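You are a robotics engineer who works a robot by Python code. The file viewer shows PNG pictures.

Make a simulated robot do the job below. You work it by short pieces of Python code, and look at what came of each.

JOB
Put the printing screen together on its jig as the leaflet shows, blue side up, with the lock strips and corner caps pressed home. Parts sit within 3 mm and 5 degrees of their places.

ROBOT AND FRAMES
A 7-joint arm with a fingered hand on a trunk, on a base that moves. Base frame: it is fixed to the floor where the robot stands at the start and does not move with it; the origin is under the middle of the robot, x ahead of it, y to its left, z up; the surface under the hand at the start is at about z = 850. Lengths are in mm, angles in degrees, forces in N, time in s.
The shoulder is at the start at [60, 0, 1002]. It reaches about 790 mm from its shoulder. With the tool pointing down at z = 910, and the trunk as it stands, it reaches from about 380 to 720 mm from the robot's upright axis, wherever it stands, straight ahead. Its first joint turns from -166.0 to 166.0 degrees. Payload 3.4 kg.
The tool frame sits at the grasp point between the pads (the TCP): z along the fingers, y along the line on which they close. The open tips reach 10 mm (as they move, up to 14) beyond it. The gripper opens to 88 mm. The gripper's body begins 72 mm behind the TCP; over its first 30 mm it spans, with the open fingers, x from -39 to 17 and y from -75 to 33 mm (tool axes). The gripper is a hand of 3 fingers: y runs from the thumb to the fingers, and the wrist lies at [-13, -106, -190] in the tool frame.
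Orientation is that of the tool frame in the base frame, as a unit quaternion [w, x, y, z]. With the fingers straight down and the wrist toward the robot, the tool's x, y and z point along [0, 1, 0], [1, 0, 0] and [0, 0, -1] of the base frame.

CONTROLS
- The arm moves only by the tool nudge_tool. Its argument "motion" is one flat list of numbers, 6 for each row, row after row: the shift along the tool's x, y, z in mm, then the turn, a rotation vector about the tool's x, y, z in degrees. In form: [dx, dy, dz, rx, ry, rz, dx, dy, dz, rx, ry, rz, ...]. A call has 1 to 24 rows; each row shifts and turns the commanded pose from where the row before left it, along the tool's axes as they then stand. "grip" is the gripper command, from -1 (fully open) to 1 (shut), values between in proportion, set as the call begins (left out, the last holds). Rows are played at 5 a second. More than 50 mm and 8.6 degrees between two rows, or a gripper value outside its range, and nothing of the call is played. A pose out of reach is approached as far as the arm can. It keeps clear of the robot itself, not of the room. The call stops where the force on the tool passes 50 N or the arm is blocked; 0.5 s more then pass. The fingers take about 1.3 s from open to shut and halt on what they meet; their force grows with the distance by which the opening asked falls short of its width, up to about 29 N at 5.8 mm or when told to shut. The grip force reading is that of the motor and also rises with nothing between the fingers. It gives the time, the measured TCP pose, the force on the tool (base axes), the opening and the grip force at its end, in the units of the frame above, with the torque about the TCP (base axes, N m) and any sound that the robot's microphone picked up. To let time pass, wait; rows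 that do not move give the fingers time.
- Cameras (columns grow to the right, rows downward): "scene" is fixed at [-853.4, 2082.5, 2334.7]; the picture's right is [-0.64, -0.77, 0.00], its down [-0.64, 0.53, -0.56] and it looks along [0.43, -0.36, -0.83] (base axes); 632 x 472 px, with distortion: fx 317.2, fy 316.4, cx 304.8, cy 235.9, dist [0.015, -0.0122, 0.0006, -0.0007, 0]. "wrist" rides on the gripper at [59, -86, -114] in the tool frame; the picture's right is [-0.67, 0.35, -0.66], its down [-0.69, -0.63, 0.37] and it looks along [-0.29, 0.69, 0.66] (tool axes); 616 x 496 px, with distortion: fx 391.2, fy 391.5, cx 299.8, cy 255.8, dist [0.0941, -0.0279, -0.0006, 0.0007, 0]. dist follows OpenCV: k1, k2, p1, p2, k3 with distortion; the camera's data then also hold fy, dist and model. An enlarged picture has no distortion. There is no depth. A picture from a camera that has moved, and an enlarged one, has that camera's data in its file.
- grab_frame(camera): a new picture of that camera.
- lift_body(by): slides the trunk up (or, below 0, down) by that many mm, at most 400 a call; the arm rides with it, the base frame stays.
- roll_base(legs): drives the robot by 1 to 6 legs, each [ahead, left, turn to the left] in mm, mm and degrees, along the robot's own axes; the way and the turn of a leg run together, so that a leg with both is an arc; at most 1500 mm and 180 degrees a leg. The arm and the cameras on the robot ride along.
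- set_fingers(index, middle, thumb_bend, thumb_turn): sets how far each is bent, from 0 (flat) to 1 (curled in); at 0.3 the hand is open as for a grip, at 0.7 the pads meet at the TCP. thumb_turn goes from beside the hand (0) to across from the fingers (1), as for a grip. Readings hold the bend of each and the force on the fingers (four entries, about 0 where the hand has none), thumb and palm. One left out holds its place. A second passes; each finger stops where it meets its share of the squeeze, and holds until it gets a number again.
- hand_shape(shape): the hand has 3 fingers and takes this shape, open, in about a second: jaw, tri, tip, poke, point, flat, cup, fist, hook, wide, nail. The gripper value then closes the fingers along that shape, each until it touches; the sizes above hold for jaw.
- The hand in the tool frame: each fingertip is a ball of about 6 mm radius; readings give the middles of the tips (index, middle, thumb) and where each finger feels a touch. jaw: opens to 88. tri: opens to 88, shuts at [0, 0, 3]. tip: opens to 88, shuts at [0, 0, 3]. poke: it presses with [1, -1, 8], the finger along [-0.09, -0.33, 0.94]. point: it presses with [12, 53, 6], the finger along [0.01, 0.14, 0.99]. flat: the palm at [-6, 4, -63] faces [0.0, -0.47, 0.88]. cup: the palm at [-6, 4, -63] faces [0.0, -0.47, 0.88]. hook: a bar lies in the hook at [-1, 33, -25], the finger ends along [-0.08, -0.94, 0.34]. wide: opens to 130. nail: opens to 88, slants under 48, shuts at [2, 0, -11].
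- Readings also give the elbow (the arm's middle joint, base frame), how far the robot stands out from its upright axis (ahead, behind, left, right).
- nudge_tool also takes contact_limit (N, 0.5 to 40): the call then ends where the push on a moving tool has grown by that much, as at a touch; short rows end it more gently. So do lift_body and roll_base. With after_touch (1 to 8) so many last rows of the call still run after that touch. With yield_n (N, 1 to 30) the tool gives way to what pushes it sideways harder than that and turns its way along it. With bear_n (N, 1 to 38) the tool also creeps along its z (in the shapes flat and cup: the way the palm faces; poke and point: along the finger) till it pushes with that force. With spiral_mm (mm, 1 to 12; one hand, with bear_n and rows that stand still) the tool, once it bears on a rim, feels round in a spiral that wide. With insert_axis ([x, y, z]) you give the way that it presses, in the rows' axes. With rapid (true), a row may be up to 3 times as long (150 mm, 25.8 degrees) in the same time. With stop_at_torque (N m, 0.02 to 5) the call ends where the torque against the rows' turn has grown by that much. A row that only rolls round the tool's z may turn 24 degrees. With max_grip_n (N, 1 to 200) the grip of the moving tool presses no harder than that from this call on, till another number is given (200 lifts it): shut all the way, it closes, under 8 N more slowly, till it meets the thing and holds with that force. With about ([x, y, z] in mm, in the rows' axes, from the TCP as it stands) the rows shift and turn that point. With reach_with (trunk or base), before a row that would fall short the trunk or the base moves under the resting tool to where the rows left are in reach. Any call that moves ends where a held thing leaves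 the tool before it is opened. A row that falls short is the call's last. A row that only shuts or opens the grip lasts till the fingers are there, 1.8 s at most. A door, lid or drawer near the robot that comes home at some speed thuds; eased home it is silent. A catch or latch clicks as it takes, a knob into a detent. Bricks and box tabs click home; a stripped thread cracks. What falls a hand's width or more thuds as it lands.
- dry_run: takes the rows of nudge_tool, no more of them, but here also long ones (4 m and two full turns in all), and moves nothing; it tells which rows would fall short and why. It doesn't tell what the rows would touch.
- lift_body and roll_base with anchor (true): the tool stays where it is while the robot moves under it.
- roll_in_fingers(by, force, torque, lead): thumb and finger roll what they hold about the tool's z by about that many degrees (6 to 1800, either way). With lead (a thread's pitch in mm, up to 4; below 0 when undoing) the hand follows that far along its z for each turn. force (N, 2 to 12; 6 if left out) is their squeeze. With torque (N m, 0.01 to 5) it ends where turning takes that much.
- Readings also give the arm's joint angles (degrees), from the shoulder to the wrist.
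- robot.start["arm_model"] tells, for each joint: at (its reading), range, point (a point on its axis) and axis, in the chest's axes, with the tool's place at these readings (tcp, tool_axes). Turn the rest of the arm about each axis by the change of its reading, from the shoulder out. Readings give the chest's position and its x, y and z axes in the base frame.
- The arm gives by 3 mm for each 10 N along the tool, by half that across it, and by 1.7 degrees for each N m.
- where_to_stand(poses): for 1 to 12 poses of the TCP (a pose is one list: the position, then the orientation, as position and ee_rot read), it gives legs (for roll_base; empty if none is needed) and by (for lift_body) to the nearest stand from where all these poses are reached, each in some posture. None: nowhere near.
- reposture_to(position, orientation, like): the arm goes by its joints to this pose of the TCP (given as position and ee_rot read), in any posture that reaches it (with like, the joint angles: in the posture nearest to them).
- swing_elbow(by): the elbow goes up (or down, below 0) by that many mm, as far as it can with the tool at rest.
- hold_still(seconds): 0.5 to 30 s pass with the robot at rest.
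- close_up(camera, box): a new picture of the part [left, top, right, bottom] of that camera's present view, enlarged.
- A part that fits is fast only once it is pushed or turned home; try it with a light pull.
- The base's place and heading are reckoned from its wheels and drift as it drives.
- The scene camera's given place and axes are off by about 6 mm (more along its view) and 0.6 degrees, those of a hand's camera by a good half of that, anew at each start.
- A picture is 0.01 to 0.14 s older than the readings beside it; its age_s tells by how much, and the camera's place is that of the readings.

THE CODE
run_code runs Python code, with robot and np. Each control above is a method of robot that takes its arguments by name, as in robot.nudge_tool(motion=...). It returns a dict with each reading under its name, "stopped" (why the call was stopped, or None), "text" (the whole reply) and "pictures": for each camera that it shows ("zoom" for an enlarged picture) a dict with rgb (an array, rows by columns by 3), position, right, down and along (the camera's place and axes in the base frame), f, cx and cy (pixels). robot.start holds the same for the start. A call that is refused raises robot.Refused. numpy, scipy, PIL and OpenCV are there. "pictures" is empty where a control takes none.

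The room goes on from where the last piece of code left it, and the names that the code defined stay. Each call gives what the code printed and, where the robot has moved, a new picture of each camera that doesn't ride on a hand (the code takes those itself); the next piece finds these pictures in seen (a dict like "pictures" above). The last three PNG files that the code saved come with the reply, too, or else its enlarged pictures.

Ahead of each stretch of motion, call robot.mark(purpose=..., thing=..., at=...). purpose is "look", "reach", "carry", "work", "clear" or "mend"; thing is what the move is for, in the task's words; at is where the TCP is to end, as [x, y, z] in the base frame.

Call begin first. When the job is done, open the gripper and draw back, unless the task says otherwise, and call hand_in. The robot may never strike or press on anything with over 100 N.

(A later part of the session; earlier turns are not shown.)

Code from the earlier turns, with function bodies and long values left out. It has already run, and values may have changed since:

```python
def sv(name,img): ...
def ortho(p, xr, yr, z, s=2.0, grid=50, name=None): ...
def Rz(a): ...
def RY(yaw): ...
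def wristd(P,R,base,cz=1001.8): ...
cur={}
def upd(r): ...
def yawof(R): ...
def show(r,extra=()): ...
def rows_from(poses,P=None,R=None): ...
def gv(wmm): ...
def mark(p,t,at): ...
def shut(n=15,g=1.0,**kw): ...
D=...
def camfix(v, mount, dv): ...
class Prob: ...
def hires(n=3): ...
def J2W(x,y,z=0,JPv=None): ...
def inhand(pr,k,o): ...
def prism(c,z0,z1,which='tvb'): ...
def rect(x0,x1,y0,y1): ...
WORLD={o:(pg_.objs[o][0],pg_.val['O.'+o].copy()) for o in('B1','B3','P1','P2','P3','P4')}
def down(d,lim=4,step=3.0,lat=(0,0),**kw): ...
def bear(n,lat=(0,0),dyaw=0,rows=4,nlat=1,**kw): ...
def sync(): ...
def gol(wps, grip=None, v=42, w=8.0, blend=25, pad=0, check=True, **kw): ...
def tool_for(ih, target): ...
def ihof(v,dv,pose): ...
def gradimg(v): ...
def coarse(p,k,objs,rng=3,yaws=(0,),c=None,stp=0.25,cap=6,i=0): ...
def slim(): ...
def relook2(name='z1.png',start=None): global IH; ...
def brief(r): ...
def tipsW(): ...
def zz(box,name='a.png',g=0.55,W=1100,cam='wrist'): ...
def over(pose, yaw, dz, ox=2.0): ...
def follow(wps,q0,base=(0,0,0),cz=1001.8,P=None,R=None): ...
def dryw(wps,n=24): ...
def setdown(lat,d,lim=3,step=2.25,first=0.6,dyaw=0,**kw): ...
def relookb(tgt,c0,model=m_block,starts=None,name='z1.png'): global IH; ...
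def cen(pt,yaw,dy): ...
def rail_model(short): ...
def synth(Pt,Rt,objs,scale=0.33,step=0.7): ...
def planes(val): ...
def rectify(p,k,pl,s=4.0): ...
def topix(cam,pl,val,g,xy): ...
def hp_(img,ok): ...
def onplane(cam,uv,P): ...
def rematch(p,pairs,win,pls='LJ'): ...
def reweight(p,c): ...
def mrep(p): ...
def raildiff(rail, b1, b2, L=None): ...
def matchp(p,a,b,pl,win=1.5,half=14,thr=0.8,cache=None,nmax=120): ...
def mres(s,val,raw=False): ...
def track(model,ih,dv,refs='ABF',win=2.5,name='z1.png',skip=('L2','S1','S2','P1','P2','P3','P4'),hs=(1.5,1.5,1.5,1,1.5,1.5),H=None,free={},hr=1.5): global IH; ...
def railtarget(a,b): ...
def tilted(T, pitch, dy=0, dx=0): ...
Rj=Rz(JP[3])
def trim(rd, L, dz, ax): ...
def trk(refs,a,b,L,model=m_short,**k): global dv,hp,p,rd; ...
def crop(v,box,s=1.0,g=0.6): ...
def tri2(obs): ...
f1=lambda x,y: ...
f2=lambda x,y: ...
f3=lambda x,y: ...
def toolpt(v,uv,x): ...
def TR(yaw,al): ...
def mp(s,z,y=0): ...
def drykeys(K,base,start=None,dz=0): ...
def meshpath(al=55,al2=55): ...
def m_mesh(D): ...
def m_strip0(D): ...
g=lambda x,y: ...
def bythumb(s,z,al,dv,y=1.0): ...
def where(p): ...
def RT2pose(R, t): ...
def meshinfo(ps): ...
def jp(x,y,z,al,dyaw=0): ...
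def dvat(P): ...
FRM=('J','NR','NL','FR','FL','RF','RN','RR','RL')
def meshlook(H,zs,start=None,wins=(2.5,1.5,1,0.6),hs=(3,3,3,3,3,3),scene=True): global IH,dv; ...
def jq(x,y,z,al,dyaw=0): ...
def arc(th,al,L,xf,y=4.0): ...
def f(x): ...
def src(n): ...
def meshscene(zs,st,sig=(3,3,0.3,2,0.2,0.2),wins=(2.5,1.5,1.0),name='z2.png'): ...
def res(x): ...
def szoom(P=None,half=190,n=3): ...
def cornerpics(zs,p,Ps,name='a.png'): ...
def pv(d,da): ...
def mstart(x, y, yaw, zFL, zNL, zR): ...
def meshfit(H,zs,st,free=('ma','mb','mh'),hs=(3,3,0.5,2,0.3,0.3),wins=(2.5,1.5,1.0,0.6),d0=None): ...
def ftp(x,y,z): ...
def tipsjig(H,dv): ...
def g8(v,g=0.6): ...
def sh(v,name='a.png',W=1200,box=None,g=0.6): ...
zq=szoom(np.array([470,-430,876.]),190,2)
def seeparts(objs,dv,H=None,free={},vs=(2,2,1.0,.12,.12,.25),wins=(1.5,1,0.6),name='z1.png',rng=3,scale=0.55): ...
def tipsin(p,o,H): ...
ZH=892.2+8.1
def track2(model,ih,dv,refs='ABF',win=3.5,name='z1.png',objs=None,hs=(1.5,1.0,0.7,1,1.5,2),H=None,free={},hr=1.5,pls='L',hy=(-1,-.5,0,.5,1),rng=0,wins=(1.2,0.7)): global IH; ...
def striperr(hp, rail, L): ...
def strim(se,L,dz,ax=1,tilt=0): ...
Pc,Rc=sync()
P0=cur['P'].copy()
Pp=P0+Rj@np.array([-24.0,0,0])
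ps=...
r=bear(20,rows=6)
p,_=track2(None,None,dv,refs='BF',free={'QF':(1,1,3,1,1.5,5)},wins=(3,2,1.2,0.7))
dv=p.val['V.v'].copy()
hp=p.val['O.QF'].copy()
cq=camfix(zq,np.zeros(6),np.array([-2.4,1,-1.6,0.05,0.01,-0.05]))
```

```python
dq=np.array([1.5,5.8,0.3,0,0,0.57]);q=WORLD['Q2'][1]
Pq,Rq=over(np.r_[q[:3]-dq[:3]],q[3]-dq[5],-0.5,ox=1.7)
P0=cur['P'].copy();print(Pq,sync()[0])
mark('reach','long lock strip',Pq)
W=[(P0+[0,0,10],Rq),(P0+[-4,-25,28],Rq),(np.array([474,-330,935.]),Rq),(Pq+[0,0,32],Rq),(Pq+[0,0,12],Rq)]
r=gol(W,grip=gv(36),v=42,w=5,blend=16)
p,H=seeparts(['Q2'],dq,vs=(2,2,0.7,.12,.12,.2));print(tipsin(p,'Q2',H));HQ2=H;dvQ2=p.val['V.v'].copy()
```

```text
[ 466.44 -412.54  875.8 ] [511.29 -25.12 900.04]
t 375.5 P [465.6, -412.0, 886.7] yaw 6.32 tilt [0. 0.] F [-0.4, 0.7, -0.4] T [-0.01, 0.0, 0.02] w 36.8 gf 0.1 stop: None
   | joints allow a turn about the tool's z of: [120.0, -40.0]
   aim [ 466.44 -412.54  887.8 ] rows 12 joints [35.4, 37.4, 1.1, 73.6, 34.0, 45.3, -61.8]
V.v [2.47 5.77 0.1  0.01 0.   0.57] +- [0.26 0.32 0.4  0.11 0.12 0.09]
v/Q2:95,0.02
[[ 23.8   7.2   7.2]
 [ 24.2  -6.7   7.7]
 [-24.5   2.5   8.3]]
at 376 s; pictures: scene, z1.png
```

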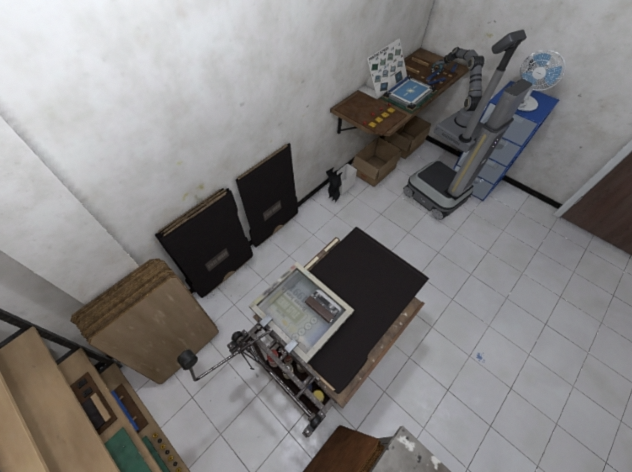

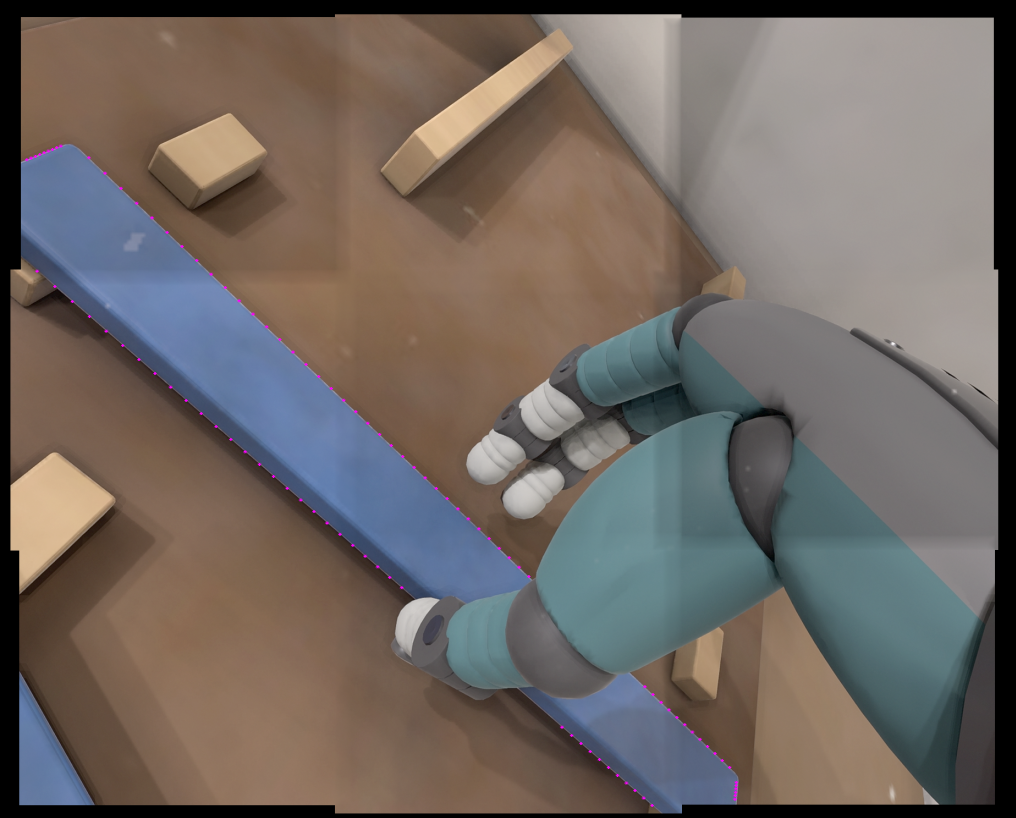

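```python
dv=dvQ2.copy()
r=upd(robot.nudge_tool(motion=[-0.35,0,5.5,0,0,0,-0.35,0,5.3,0,0,0]));show(r)
r=shut(15)
p,H=seeparts(['Q2'],dv,free={'Q2':(1.5,0.5,0.3,1,0.3,2)},vs=(0.7,0.7,1,.12,.12,.12),rng=0);print(tipsin(p,'Q2',H))
IH=inhand(p,'v','Q2');dv=p.val['V.v'].copy()
```

```text
t 376.7 P [465.0, -411.6, 877.1] yaw 6.16 tilt [ 0.25 -0.07] F [-0.9, 0.1, -0.1] T [-0.01, 0.0, 0.0] w 36.8 gf 0.0 stop: None
   | joints allow a turn about the tool's z of: [120.0, -40.0]
t 378.2 P [465.0, -411.6, 876.9] yaw 6.16 tilt [ 0.25 -0.07] F [-0.7, -0.3, 0.0] T [0.06, 0.01, 0.03] w 18.4 gf 14.5 stop: None
   | mean force: [0.09, 0.21, -0.06]
   | finger forces: [8.7, 5.4, 0.0, 0.0, 13.9, 0.0]
   | fingertips: [[4.7, 13.7, 3.2], [-9.7, 14.0, 3.8], [-0.3, -17.3, 2.9]]
   | touch: [[3.9, 10.4, 3.3], [-10.5, 11.1, 2.8], [-0.3, -12.4, 2.2]]
   | joints allow a turn about the tool's z of: [120.0, -40.0]
V.v [ 2.52  5.87 -0.18  0.01  0.    0.59] +- [0.64 0.64 0.7  0.11 0.12 0.12]
O.Q2 [ 467.92 -408.49  876.62    5.66    0.04   -0.09] +- [0.75 0.48 0.29 0.23 0.21 1.15]
v/Q2:79,0.01
[[ 13.7   7.3  -3.2]
 [ 14.3  -7.1  -3.8]
 [-17.2   1.7  -2.9]]
at 378 s; pictures: scene, z1.png
```

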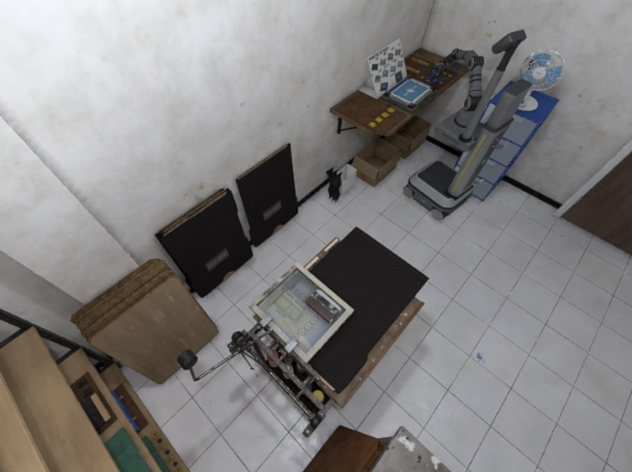

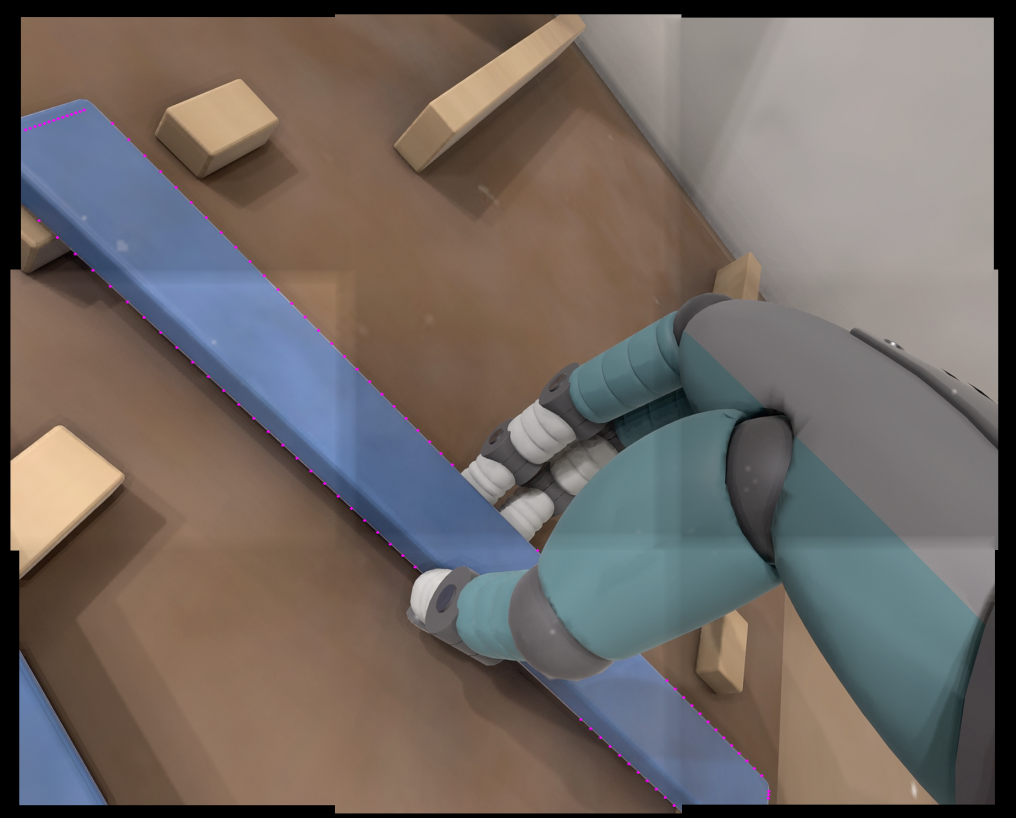

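```python
ps=p.val['O.Q2'].copy();ps[:3]+=Rz(ps[3])@[0,2,0];Wq=WORLD['Q2'];WORLD['Q2']=(m_strip0,ps)
p,H=seeparts(['Q2'],dv,H=H,free={'Q2':(1.5,2,0.3,1,0.3,2)},vs=(0.7,0.7,1,.12,.12,.12),rng=0,wins=(2,1.5,1,0.6));print(tipsin(p,'Q2',H))
IH=inhand(p,'v','Q2')
```

```text
V.v [ 2.56  5.86 -0.49  0.01 -0.    0.59] +- [0.64 0.66 0.68 0.12 0.12 0.12]
O.Q2 [ 467.53 -406.4   876.65    5.66    0.02    0.2 ] +- [0.71 0.85 0.29 0.24 0.24 1.08]
v/Q2:85,0.01
[[ 13.9   5.2  -3.4]
 [ 14.5  -9.2  -4.1]
 [-17.   -0.4  -3.3]]
at 378 s; pictures: z1.png
```

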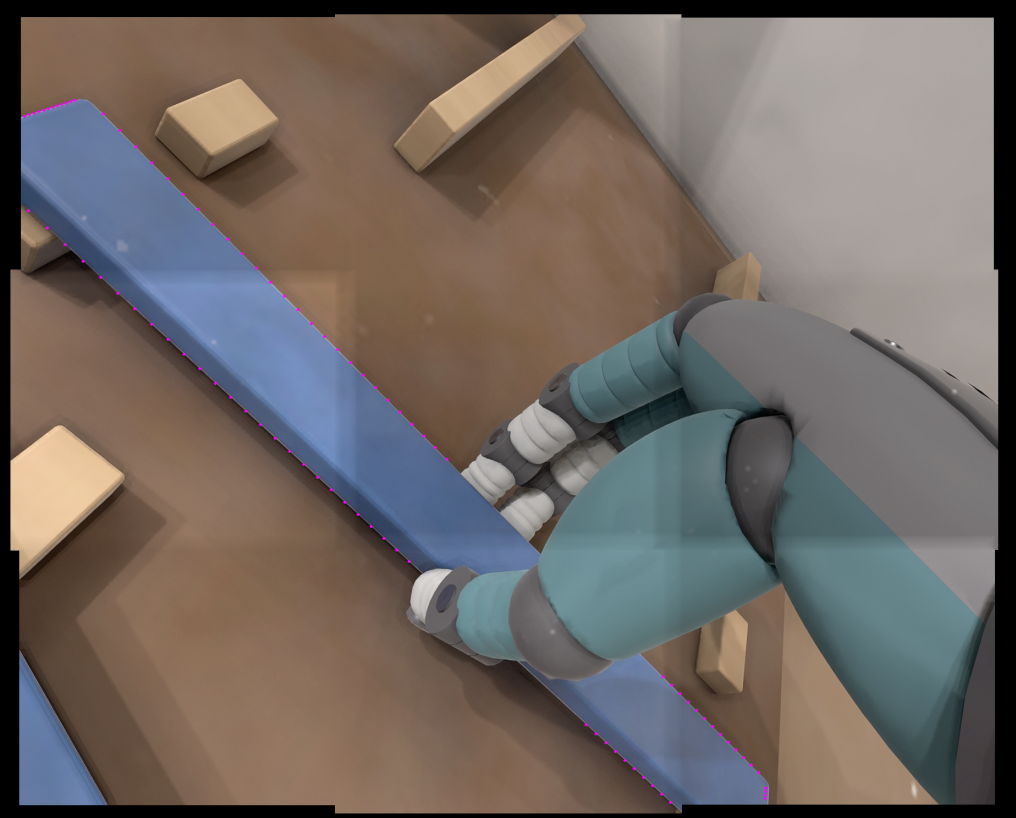

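```python
del WORLD['Q2']
tg=np.r_[WORLD['RN'][1][:2],915.0,WORLD['RN'][1][3]]
Pt,Rt=tool_for(IH,tg)
dj=np.array([-0.8,6.2,0.2,0,0,0.4])
Pt=Pt-dj[:3];Rt=Rz(-dj[5])@Rt
Pc,Rc=sync();print(Pt,yawof(Rt),wristd(Pt,Rt,(-90,-149,-1.6),970))
mark('carry','long lock strip',Pt)
W=[(Pc+[0,0,28],Rc),(np.array([445,-365,948.]),Rc),(Pt+[8,-22,33],Rt),(Pt,Rt)]
r=gol(W,v=36,w=5,blend=18)
print(r['fingertips'],r['finger forces'])
H=hires()
p,hp=track2(m_strip0,IH,dj,H=H,refs='ABN',free={'M':(0.7,0.5,0.3,0.1,0,0),'QF':(0.3,0.5,1.5,0.1,0.7,0.5)})
dv=p.val['V.v'].copy();se=striperr(hp,'RN',100);striperr(p.val['O.QF'],'RF',100)
```

```text
[316.1 -49.4 914.5] 8.101737708604192 286.137577573569
t 381.6 P [315.9, -47.9, 913.8] yaw 8.03 tilt [ 0.1  -0.24] F [-0.3, 0.2, -1.3] T [0.0, 0.01, 0.0] w 17.3 gf 15.1 stop: None
   | touch: [[5.4, 9.6, 3.2], [-8.7, 9.9, 3.6], [0.5, -14.1, 2.1]]
   | joints allow a turn about the tool's z of: [30.0, -210.0]
   aim [316.1 -49.4 914.5] rows 14 joints [16.3, -16.8, 30.7, 134.4, 11.7, 23.3, -2.6]
[[4.9, 13.3, 2.8], [-9.3, 14.4, 3.9], [-0.3, -17.3, 2.9]] [8.5, 6.0, 0.0, 0.0, 14.5, 0.1]
A-v/L:21,0.06 B-v/L:62,0.08 N-v/L:120,0.04
V.v [-0.61  4.54  0.43  0.12 -0.1   0.36] +- [0.07 0.17 0.1  0.03 0.02 0.03]
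O.M [423.41 -30.31 891.97   7.53   0.07  -0.1 ] +- [0.28 0.11 0.11 0.06 0.   0.  ]
O.QF [533.54 -16.26 900.74   7.38  -0.08  -0.12] +- [0.3  0.5  0.15 0.1  0.11 0.31]
O.held [314.28 -45.33 915.02   7.89   0.62   1.46] +- [0.46 1.   0.63 0.43 0.48 1.09]
v/RN:133,0.06 v/RR:61,0.07 v/RL:22,0.03 v/M:154,0.07 v/QF:83,0.02 v/held:77,0.04
ends (jig x,y, height over home) [[-2.19, -1.59, 16.15], [-0.44, -1.56, 13.3]]
ends (jig x,y, height over home) [[0.02, -0.02, 0.28], [0.03, -0.02, 0.6]]
at 382 s; pictures: scene, z1.png
```

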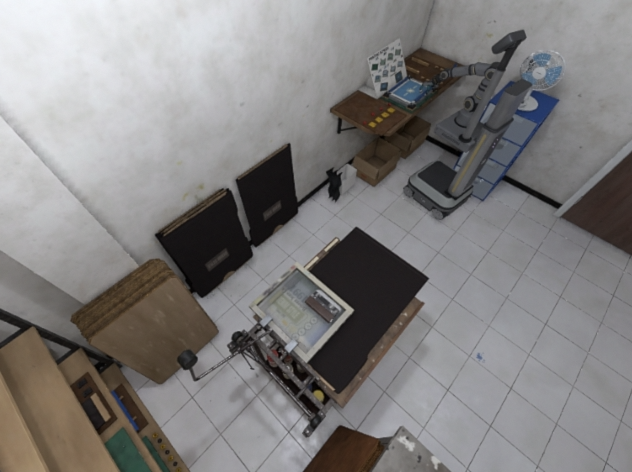

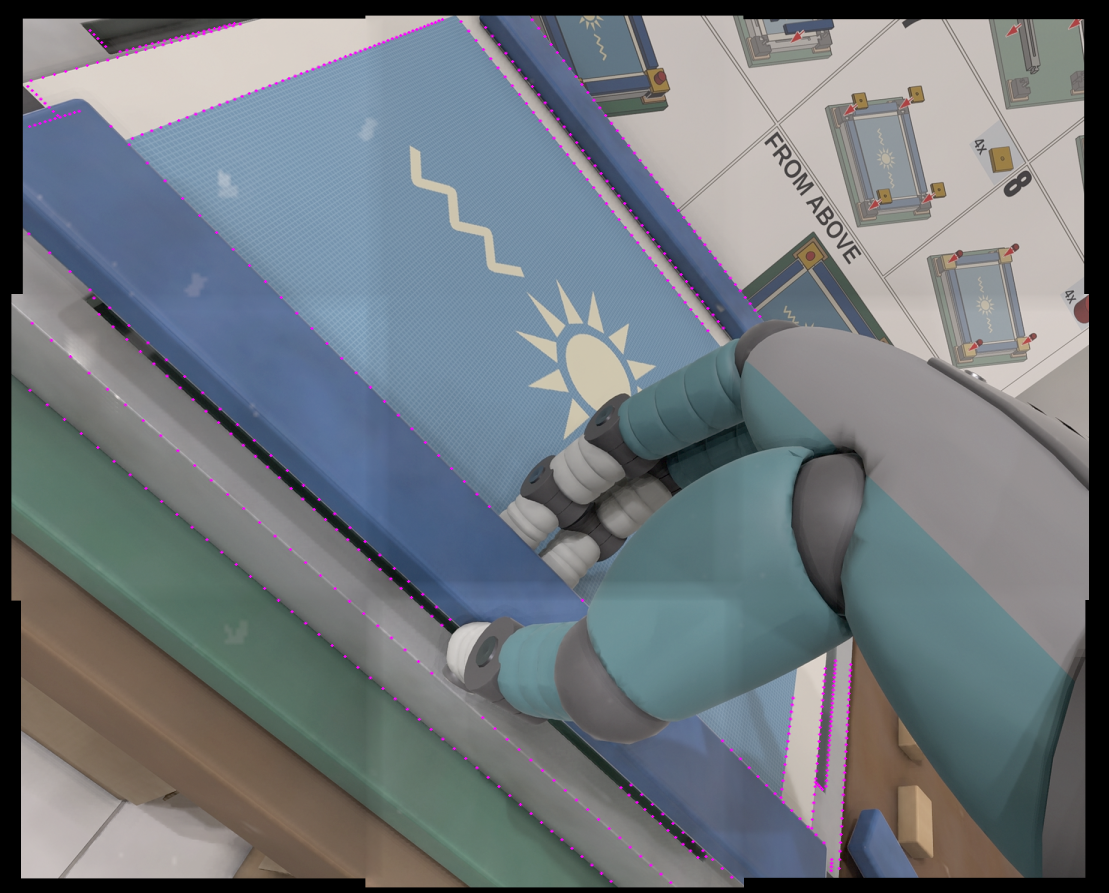

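```python
ZH=900.6;WORLD['QF']=(m_strip0,np.r_[WORLD['RF'][1][:2],ZH,WORLD['RF'][1][3],0,0])
def refit_held(H,dv,model,ps0,starts,sig=(1.0,1.5,0.5,1.5,2.5,1.5),wins=(3,2,1.2,0.7,0.4)):
    best=None
    for d in starts:
        q=Prob();q.view('v',H,0);q.val['V.v']=np.array(dv,float);q.obj('held',model,ps0,sig=sig);q.val['O.held']=ps0+np.array(d,float)
        q.solve(wins);r_=q.res(q.val);sc=(np.abs(r_)<0.15).sum();print(d,q.val['O.held'].round(2),len(r_),sc)
        if best is None or sc>best[0]:best=(sc,q)
    return best[1]
q=refit_held(H,dv,m_strip0,p.pri['O.held'].copy(),[(0,0,0,0,0,0),(0,2,0,0,0,0),(0,1,0,1,1.5,0),(0,2,0,-1,-1,0)])
hp=q.val['O.held'].copy();sv('z1.png',q.draw('v',scale=0.6));se=striperr(hp,'RN',100);print(tipsin(q,'held',H))
```

```text
(0, 0, 0, 0, 0, 0) [314.04 -43.84 915.15   8.24   1.     1.67] 85 76
(0, 2, 0, 0, 0, 0) [314.04 -43.84 915.15   8.24   1.     1.67] 85 76
(0, 1, 0, 1, 1.5, 0) [314.04 -43.84 915.15   8.24   1.     1.67] 85 76
(0, 2, 0, -1, -1, 0) [314.04 -43.84 915.15   8.24   1.     1.67] 85 76
ends (jig x,y, height over home) [[-2.89, -0.0, 16.7], [0.09, 0.06, 12.42]]
[[ 14.4   4.8  -3. ]
 [ 15.6  -9.4  -3.8]
 [-16.1  -0.5  -4. ]]
at 382 s; pictures: z1.png
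```

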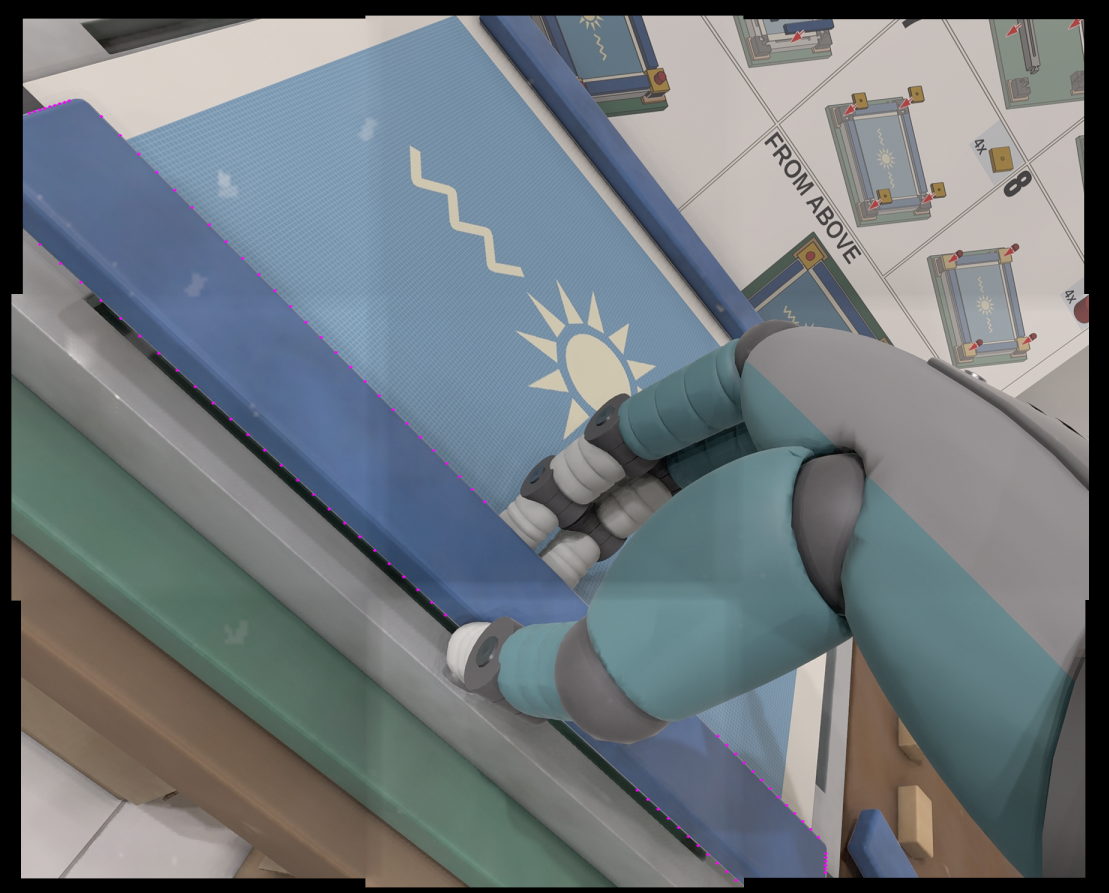

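```python
def sharp(H,dv,model,ps0,sig=(1.0,2.5,0.5,1.5,2.5,1.5),noise=0.08,zs=None):
    q=Prob();q.view('v',H,0);q.val['V.v']=np.array(dv,float);q.obj('held',model,ps0,sig=sig)
    q.solve((1.2,0.7,0.4));q.solve((0.4,0.3),noise=noise);q.report(('O.',));return q
q=sharp(H,dv,m_strip0,hp);striperr(q.val['O.held'],'RN',100)
zs=szoom(J2W(-110,0,45),150,3)
u=Prob();u.view('s',zs,(5,5,5,.01,.01,.01))
for k in FRM+('M','QF'):u.obj(k,*WORLD[k],sig=0)
u.obj('held',m_strip0,hp,sig=0);u.objs['held']=(lambda D_:(np.zeros((0,4,3)),)+m_strip0(D_)[1:],None,None)
u.solve((5,3,2,1))
w=Prob();w.view('s',zs,0);w.val['V.s']=u.val['V.s'].copy();w.view('v',H,0);w.val['V.v']=dv.copy();w.obj('held',m_strip0,hp,sig=(1.0,2.5,0.7,1.5,2.5,1.5))
w.solve((2,1.2,0.7),noise=0.2);w.report(('V.','O.'));striperr(w.val['O.held'],'RN',100);sv('z2.png',w.draw('s',scale=1.9,step=5))
```

```text
O.held [313.82 -44.33 915.65   8.44   1.04   2.98] +- [0.05 0.16 0.11 0.06 0.06 0.21]
v/held:86,0.02
ends (jig x,y, height over home) [[-3.78, -0.42, 17.63], [-0.2, -0.33, 12.51]]
O.held [313.71 -44.1  915.64   8.41   0.87   3.19] +- [0.05 0.07 0.06 0.03 0.04 0.24]
s/held:127,0.19 v/held:85,0.11
ends (jig x,y, height over home) [[-3.87, -0.2, 17.38], [-0.38, -0.12, 12.75]]
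at 382 s; pictures: z2.png
```

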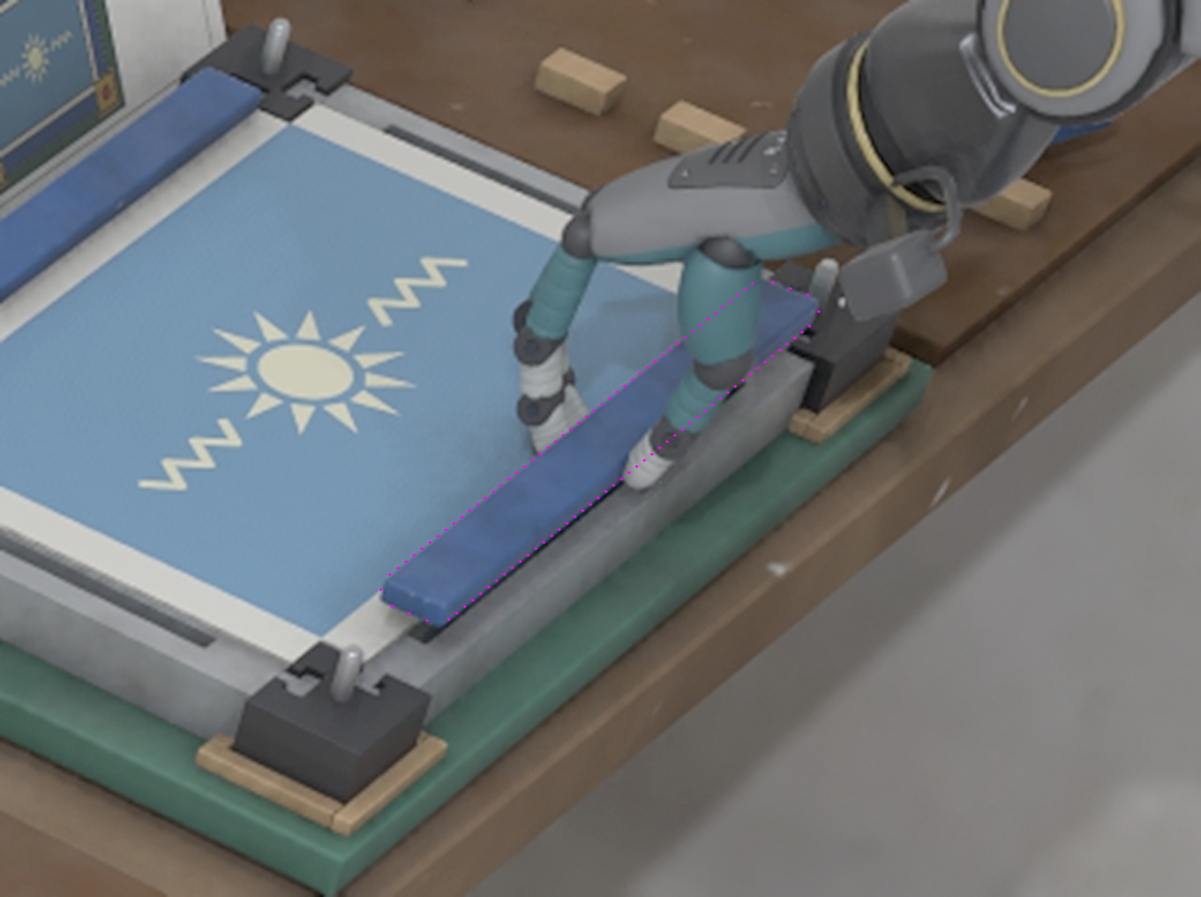

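```python
hp=0.5*(hp+w.val['O.held']);se=striperr(hp,'RN',100);IH=ihof(H,dv,hp)
mark('carry','long lock strip',cur['P']+[1.5,0,-12])
r=strim(se,100,-3.0,tilt=1.0)
H=hires()
p,hp=track2(m_strip0,IH,dv,H=H,refs='BN',hs=(1,1,0.5,1,1,1.5))
dv=p.val['V.v'].copy();se=striperr(hp,'RN',100)
q=sharp(H,dv,m_strip0,hp);striperr(q.val['O.held'],'RN',100);print(tipsin(q,'held',H))
```

```text
ends (jig x,y, height over home) [[-3.38, -0.1, 17.04], [-0.15, -0.03, 12.58]]
trim [1.76 0.07] -0.927046147983286
t 382.3 P [316.7, -47.9, 911.3] yaw 7.38 tilt [-0.94 -0.55] F [0.8, 0.6, -0.4] T [-0.01, -0.01, 0.02] w 17.3 gf 14.7 stop: None
   | touch: [[4.3, 9.6, 3.0], [-9.0, 10.1, 3.4], [-0.3, -13.4, 2.3]]
   | joints allow a turn about the tool's z of: [30.0, -210.0]
B-v/L:49,0.08 N-v/L:120,0.07
V.v [-0.79  4.79 -0.21  0.07 -0.1   0.43] +- [0.07 0.14 0.09 0.04 0.02 0.03]
O.held [314.7  -43.45 912.01   7.66  -0.01   2.52] +- [0.21 0.51 0.34 0.22 0.25 0.78]
v/NR:1,0.41 v/RN:128,0.06 v/RR:58,0.08 v/RL:7,0.10 v/M:135,0.18 v/QF:82,0.14 v/held:86,0.02
ends (jig x,y, height over home) [[-1.41, 0.11, 11.99], [-0.46, 0.11, 10.86]]
O.held [314.64 -43.67 912.15   7.74   0.05   2.85] +- [0.06 0.15 0.11 0.06 0.06 0.21]
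v/held:86,0.02
ends (jig x,y, height over home) [[-1.71, -0.08, 12.32], [-0.48, -0.07, 10.81]]
[[ 14.9   5.2  -3.2]
 [ 16.   -9.1  -4. ]
 [-15.7  -0.   -5. ]]
at 382 s; pictures: scene, z1.png
```

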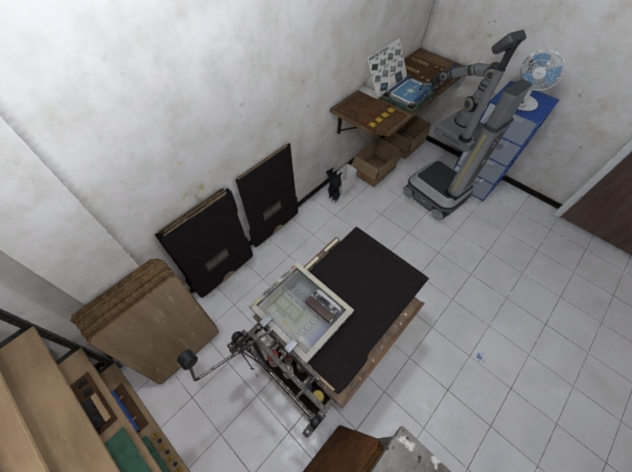

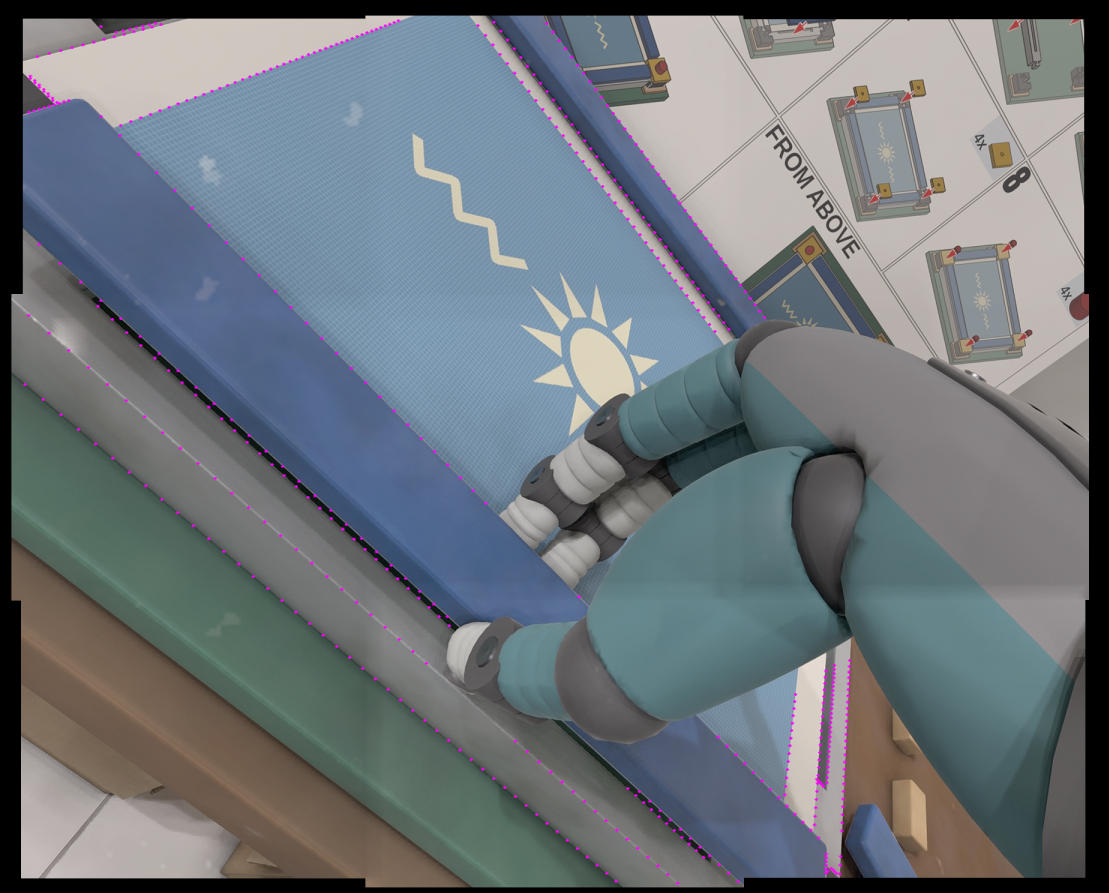

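```python
r=setdown(tuple((Rj@[0.5,0,0])[:2]),9.5,lim=3,step=2.25,first=1.0,dyaw=-0.25);print(r['finger forces'])
H=hires()
p,hp=track2(m_strip0,IH,dv,H=H,refs='BN',hs=(1,1,0.7,1,1,1.5))
dv=p.val['V.v'].copy();se=striperr(hp,'RN',100)
```

```text
t 384.4 P [317.7, -48.4, 903.0] yaw 7.22 tilt [-0.94 -0.55] F [-1.3, -0.5, 0.6] T [0.02, 0.01, 0.0] w 17.2 gf 14.8 stop: stopped in row 5: the force on the tool changed by as much as was asked; the commanded pose now lies on the row's line, as far along as the tool got
   | touch: [[5.2, 9.7, 2.9], [-8.2, 9.9, 5.7], [-0.1, -13.7, 2.1]]
   | joints allow a turn about the tool's z of: [30.0, -210.0]
   | stopped in row 5: the force on the tool changed by as much as was asked; the commanded pose now lies on the row's line, as far along as the tool got
[8.5, 8.0, 0.0, 0.0, 15.4, 0.0]
B-v/L:35,0.12 N-v/L:120,0.08
V.v [-1.1   4.62 -0.26  0.15 -0.11  0.42] +- [0.08 0.14 0.1  0.04 0.02 0.03]
O.held [315.17 -43.77 904.07   7.22  -0.05   2.32] +- [0.23 0.55 0.38 0.23 0.25 0.82]
v/NR:5,0.16 v/RN:80,0.08 v/RR:47,0.07 v/M:129,0.24 v/QF:78,0.07 v/held:84,0.02
ends (jig x,y, height over home) [[-0.18, -0.27, 3.91], [-0.74, -0.27, 3.05]]
at 384 s; pictures: scene, z1.png
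```

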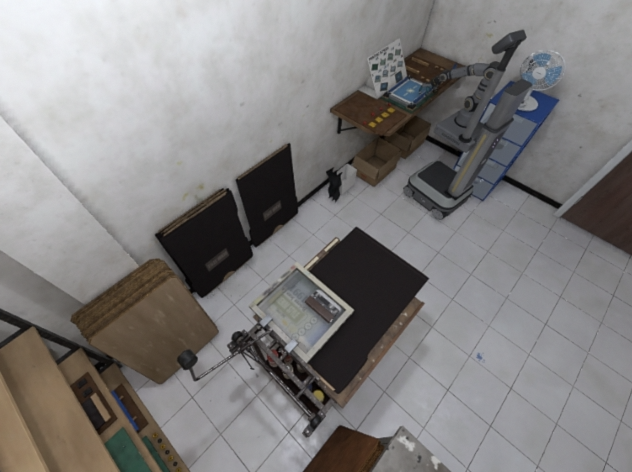

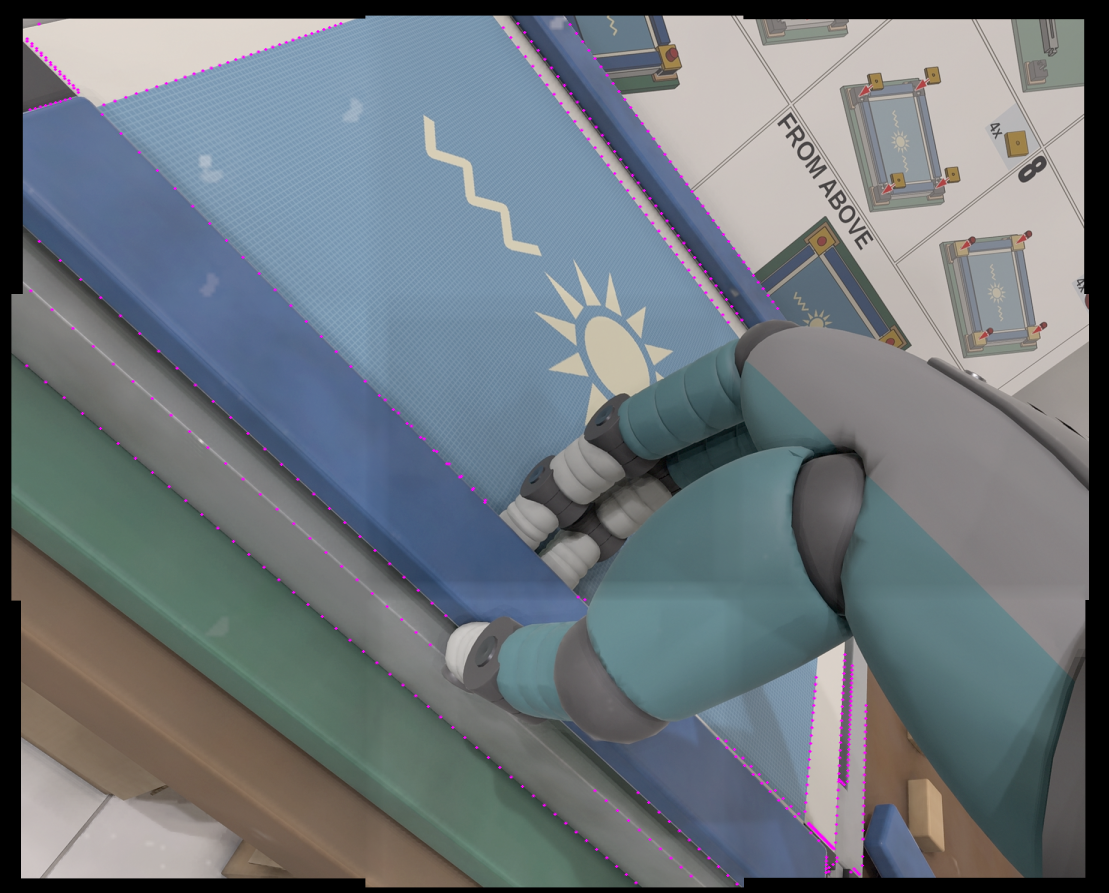

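```python
WORLD['QN']=(m_strip0,np.r_[WORLD['RN'][1][:2],ZH+1.8,WORLD['RN'][1][3],0,0])
def release_over(shift,ztop):
    Pc,Rc=sync();P0=cur['P'].copy();P0[:2]=Pc[:2]
    u=Rc[:,1].copy();u[2]=0;u/=np.linalg.norm(u)
    Rl=RY(yawof(Rc))
    Pp=P0-u*shift;Pp[2]=ztop
    mark('work','lock strip',Pp-[0,0,5])
    h=ztop-P0[2]
    ps=[(P0+[0,0,0.6],Rc),(P0+[0,0,1.5],Rc),(P0+[0,0,0.55*h],Rc),(P0-2*u+[0,0,h+0.5],Rl),(P0-0.5*shift*u+[0,0,h+3],Rl),(Pp+2*u+[0,0,1.5],Rl),(Pp,Rl)]
    r=upd(robot.nudge_tool(motion=rows_from(ps,Pc,Rc),grip=gv(33)));show(r);print(r['fingertips']);return r
r=release_over(24.0,917.0)
p,_=track2(None,None,dv,refs='BN',free={'QN':(1,1,3,1,1.5,3)},wins=(3,2,1.2,0.7))
dv=p.val['V.v'].copy();hp=p.val['O.QN'].copy();se=striperr(hp,'RN',100)
print(tipsin(p,'QN',p.views['v'][0]))
```

```text
t 386.4 P [294.0, -50.5, 919.6] yaw 7.22 tilt [ 0.17 -0.15] F [-0.3, -0.7, 0.4] T [-0.02, -0.01, 0.02] w 32.7 gf 0.1 stop: None
   | joints allow a turn about the tool's z of: [20.0, -180.0]
[[4.3, 21.7, 3.1], [-8.4, 22.5, 2.5], [-0.3, -22.3, 3.2]]
B-v/L:49,0.13 N-v/L:120,0.08
V.v [-1.38  4.26 -0.75  0.13 -0.08  0.48] +- [0.07 0.14 0.09 0.04 0.02 0.03]
O.QN [314.92 -43.39 902.6    7.31  -0.13   0.79] +- [0.25 0.59 0.39 0.29 0.3  0.81]
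v/J:5,0.04 v/NR:34,0.17 v/NL:32,0.18 v/RN:98,0.08 v/RR:37,0.13 v/RL:20,0.20 v/M:170,0.15 v/QF:88,0.08 v/QN:106,0.03
ends (jig x,y, height over home) [[-0.17, 0.07, 1.96], [-0.4, 0.07, 2.05]]
[[ -0.9   4.4  13. ]
 [ -0.1  -8.3  13.5]
 [-44.9  -0.4  12. ]]
at 386 s; pictures: scene, z1.png
```

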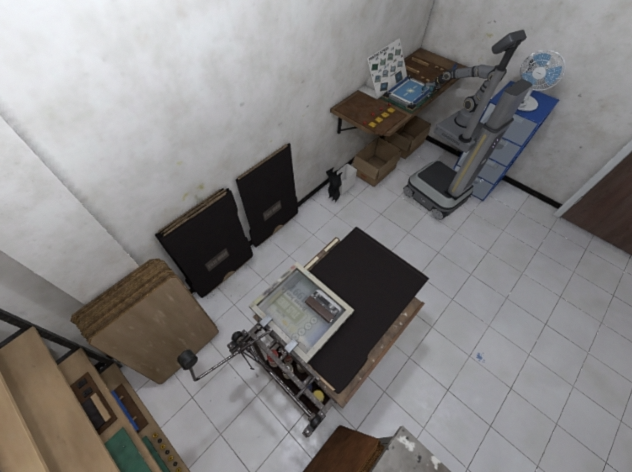

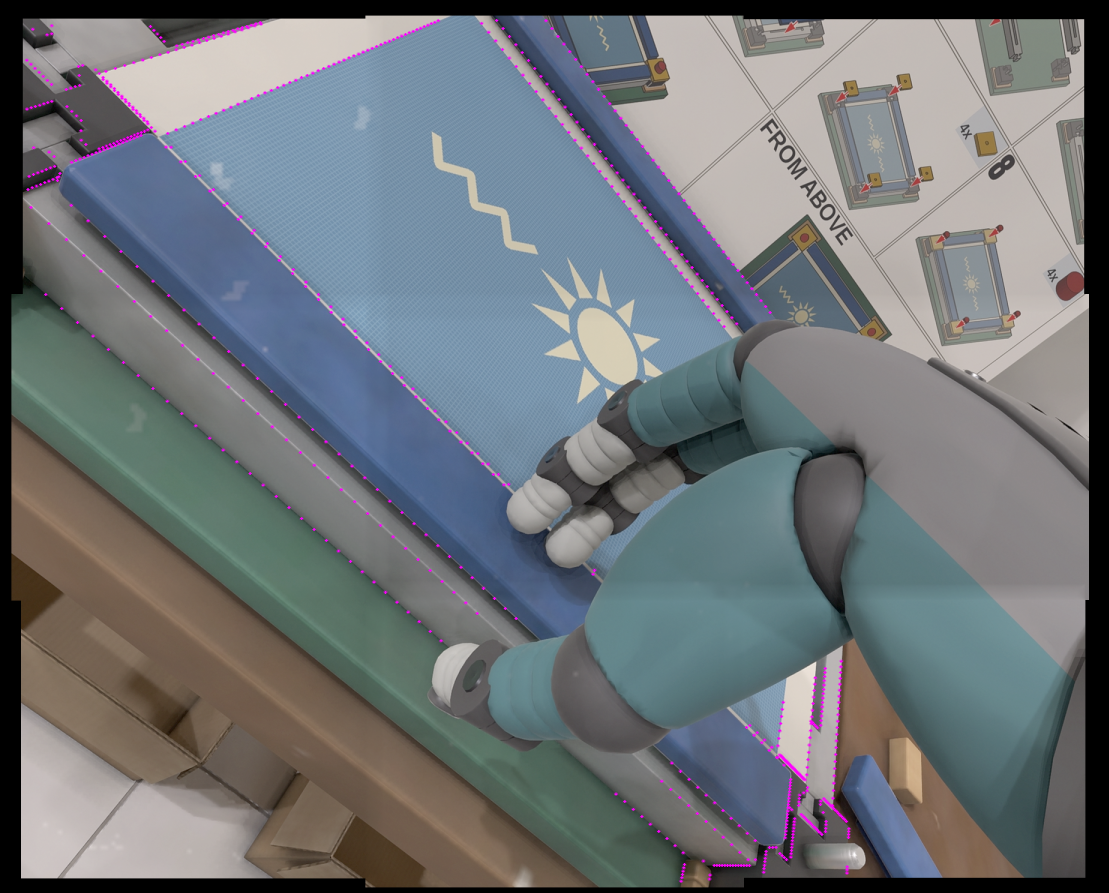

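```python
r=down(4.0,lim=3,step=2.0,lat=tuple((Rj@[-0.7,0.5,0])[:2]))
r=bear(20,rows=7);print(r['finger forces'],r['fingertips'])
H=hires()
p,_=track2(None,None,dv,H=H,refs='BN',free={'QN':(1,1,3,1,1.5,3)},wins=(3,2,1.2,0.7))
dv=p.val['V.v'].copy();hp=p.val['O.QN'].copy();se=striperr(hp,'RN',100)
print(tipsin(p,'QN',H))
```

```text
t 387.2 P [291.9, -52.0, 915.1] yaw 7.22 tilt [ 0.17 -0.15] F [0.7, 0.0, 0.5] T [-0.01, 0.04, 0.02] w 32.7 gf 0.0 stop: None
   | joints allow a turn about the tool's z of: [20.0, -180.0]
t 389.2 P [293.9, -51.9, 911.6] yaw 7.13 tilt [ 0.41 -1.43] F [-2.3, -3.4, 20.7] T [0.09, -0.45, -0.01] w 30.9 gf 0.0 stop: None
   | mean force: [-0.79, -0.67, 16.29]
   | touch: [[7.4, 22.2, 10.2], [-8.1, 20.8, 10.0], -]
   | joints allow a turn about the tool's z of: [20.0, -180.0]
   | heard: snap
[13.8, 7.0, 0.1, 0.0, 0.1, 0.1] [[4.8, 20.9, 3.7], [-8.9, 22.2, 3.4], [-0.3, -22.3, 3.2]]
B-v/L:45,0.12 N-v/L:120,0.07
V.v [-1.67  4.83  0.17  0.1  -0.07  0.46] +- [0.08 0.13 0.09 0.04 0.02 0.03]
O.QN [314.56 -43.53 901.36   7.27  -0.2    0.77] +- [0.26 0.59 0.36 0.3  0.28 0.75]
v/J:5,0.05 v/NR:31,0.23 v/NL:31,0.09 v/RN:101,0.09 v/RR:39,0.11 v/RL:6,0.14 v/M:158,0.19 v/QF:87,0.09 v/QN:106,0.02
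ends (jig x,y, height over home) [[-0.48, -0.04, 0.58], [-0.83, -0.04, 0.95]]
[[ -1.9   4.6   7.2]
 [ -0.6  -9.1   7.4]
 [-45.1  -0.7   5.9]]
at 389 s; pictures: scene, z1.png
```

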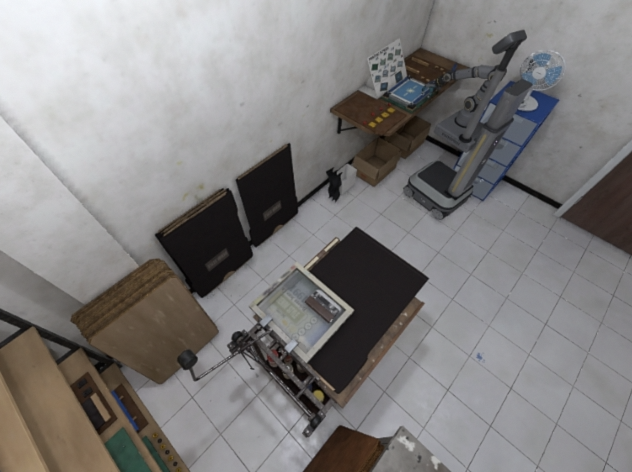

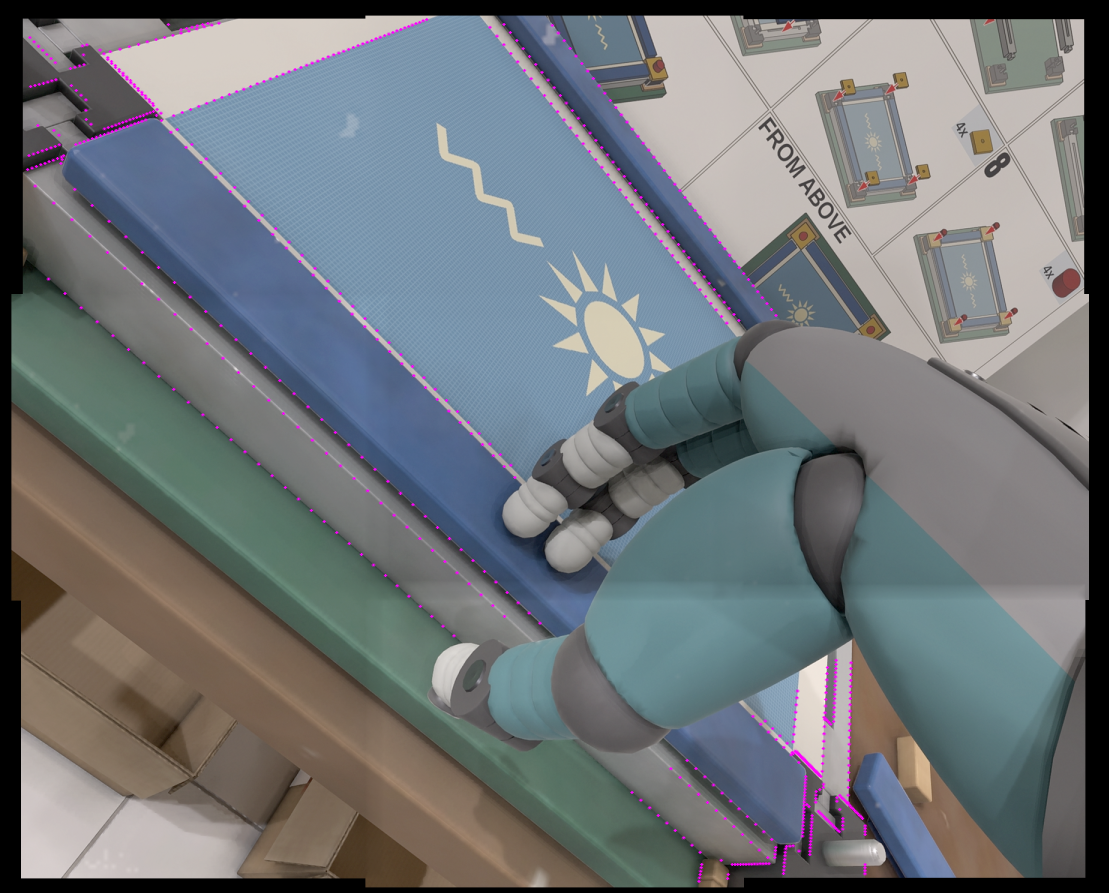

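```python
WORLD['QN']=(m_strip0,np.r_[WORLD['RN'][1][:2],ZH,WORLD['RN'][1][3],0,0])
HN1=H;dvN1=dv.copy()
D.update(qs=83.1,bw=3.6,bd=9.0,be=24.0)
def m_sstrip(D):
    w,L,t=D['qw'],D['qs'],D['qt'];return np.array(prism(rect(-w,w,-L,L),-t,0),float),np.array([((-w,-L,-t),(w,L,0))],float),D['rq']
def m_sstripr(D):
    w,L,t=D['qw'],D['qs'],D['qt'];b,l,h=D['bw'],D['qs']-D['be'],D['bd']
    return np.array(prism(rect(-w,w,-L,L),-t,0)+prism(rect(-b,b,-l,l),-t-h,-t,'vb'),float),np.array([((-w,-L,-t),(w,L,0)),((-b,-l,-t-h),(b,l,-t))],float),D['rq']
zq=szoom(np.array([410,-440,870.]),150,4)
sh(zq,'a.png',W=1264,g=0.7)
print(zq['rgb'].shape)
```

```text
(472, 632, 3)
at 389 s; pictures: a.png
```

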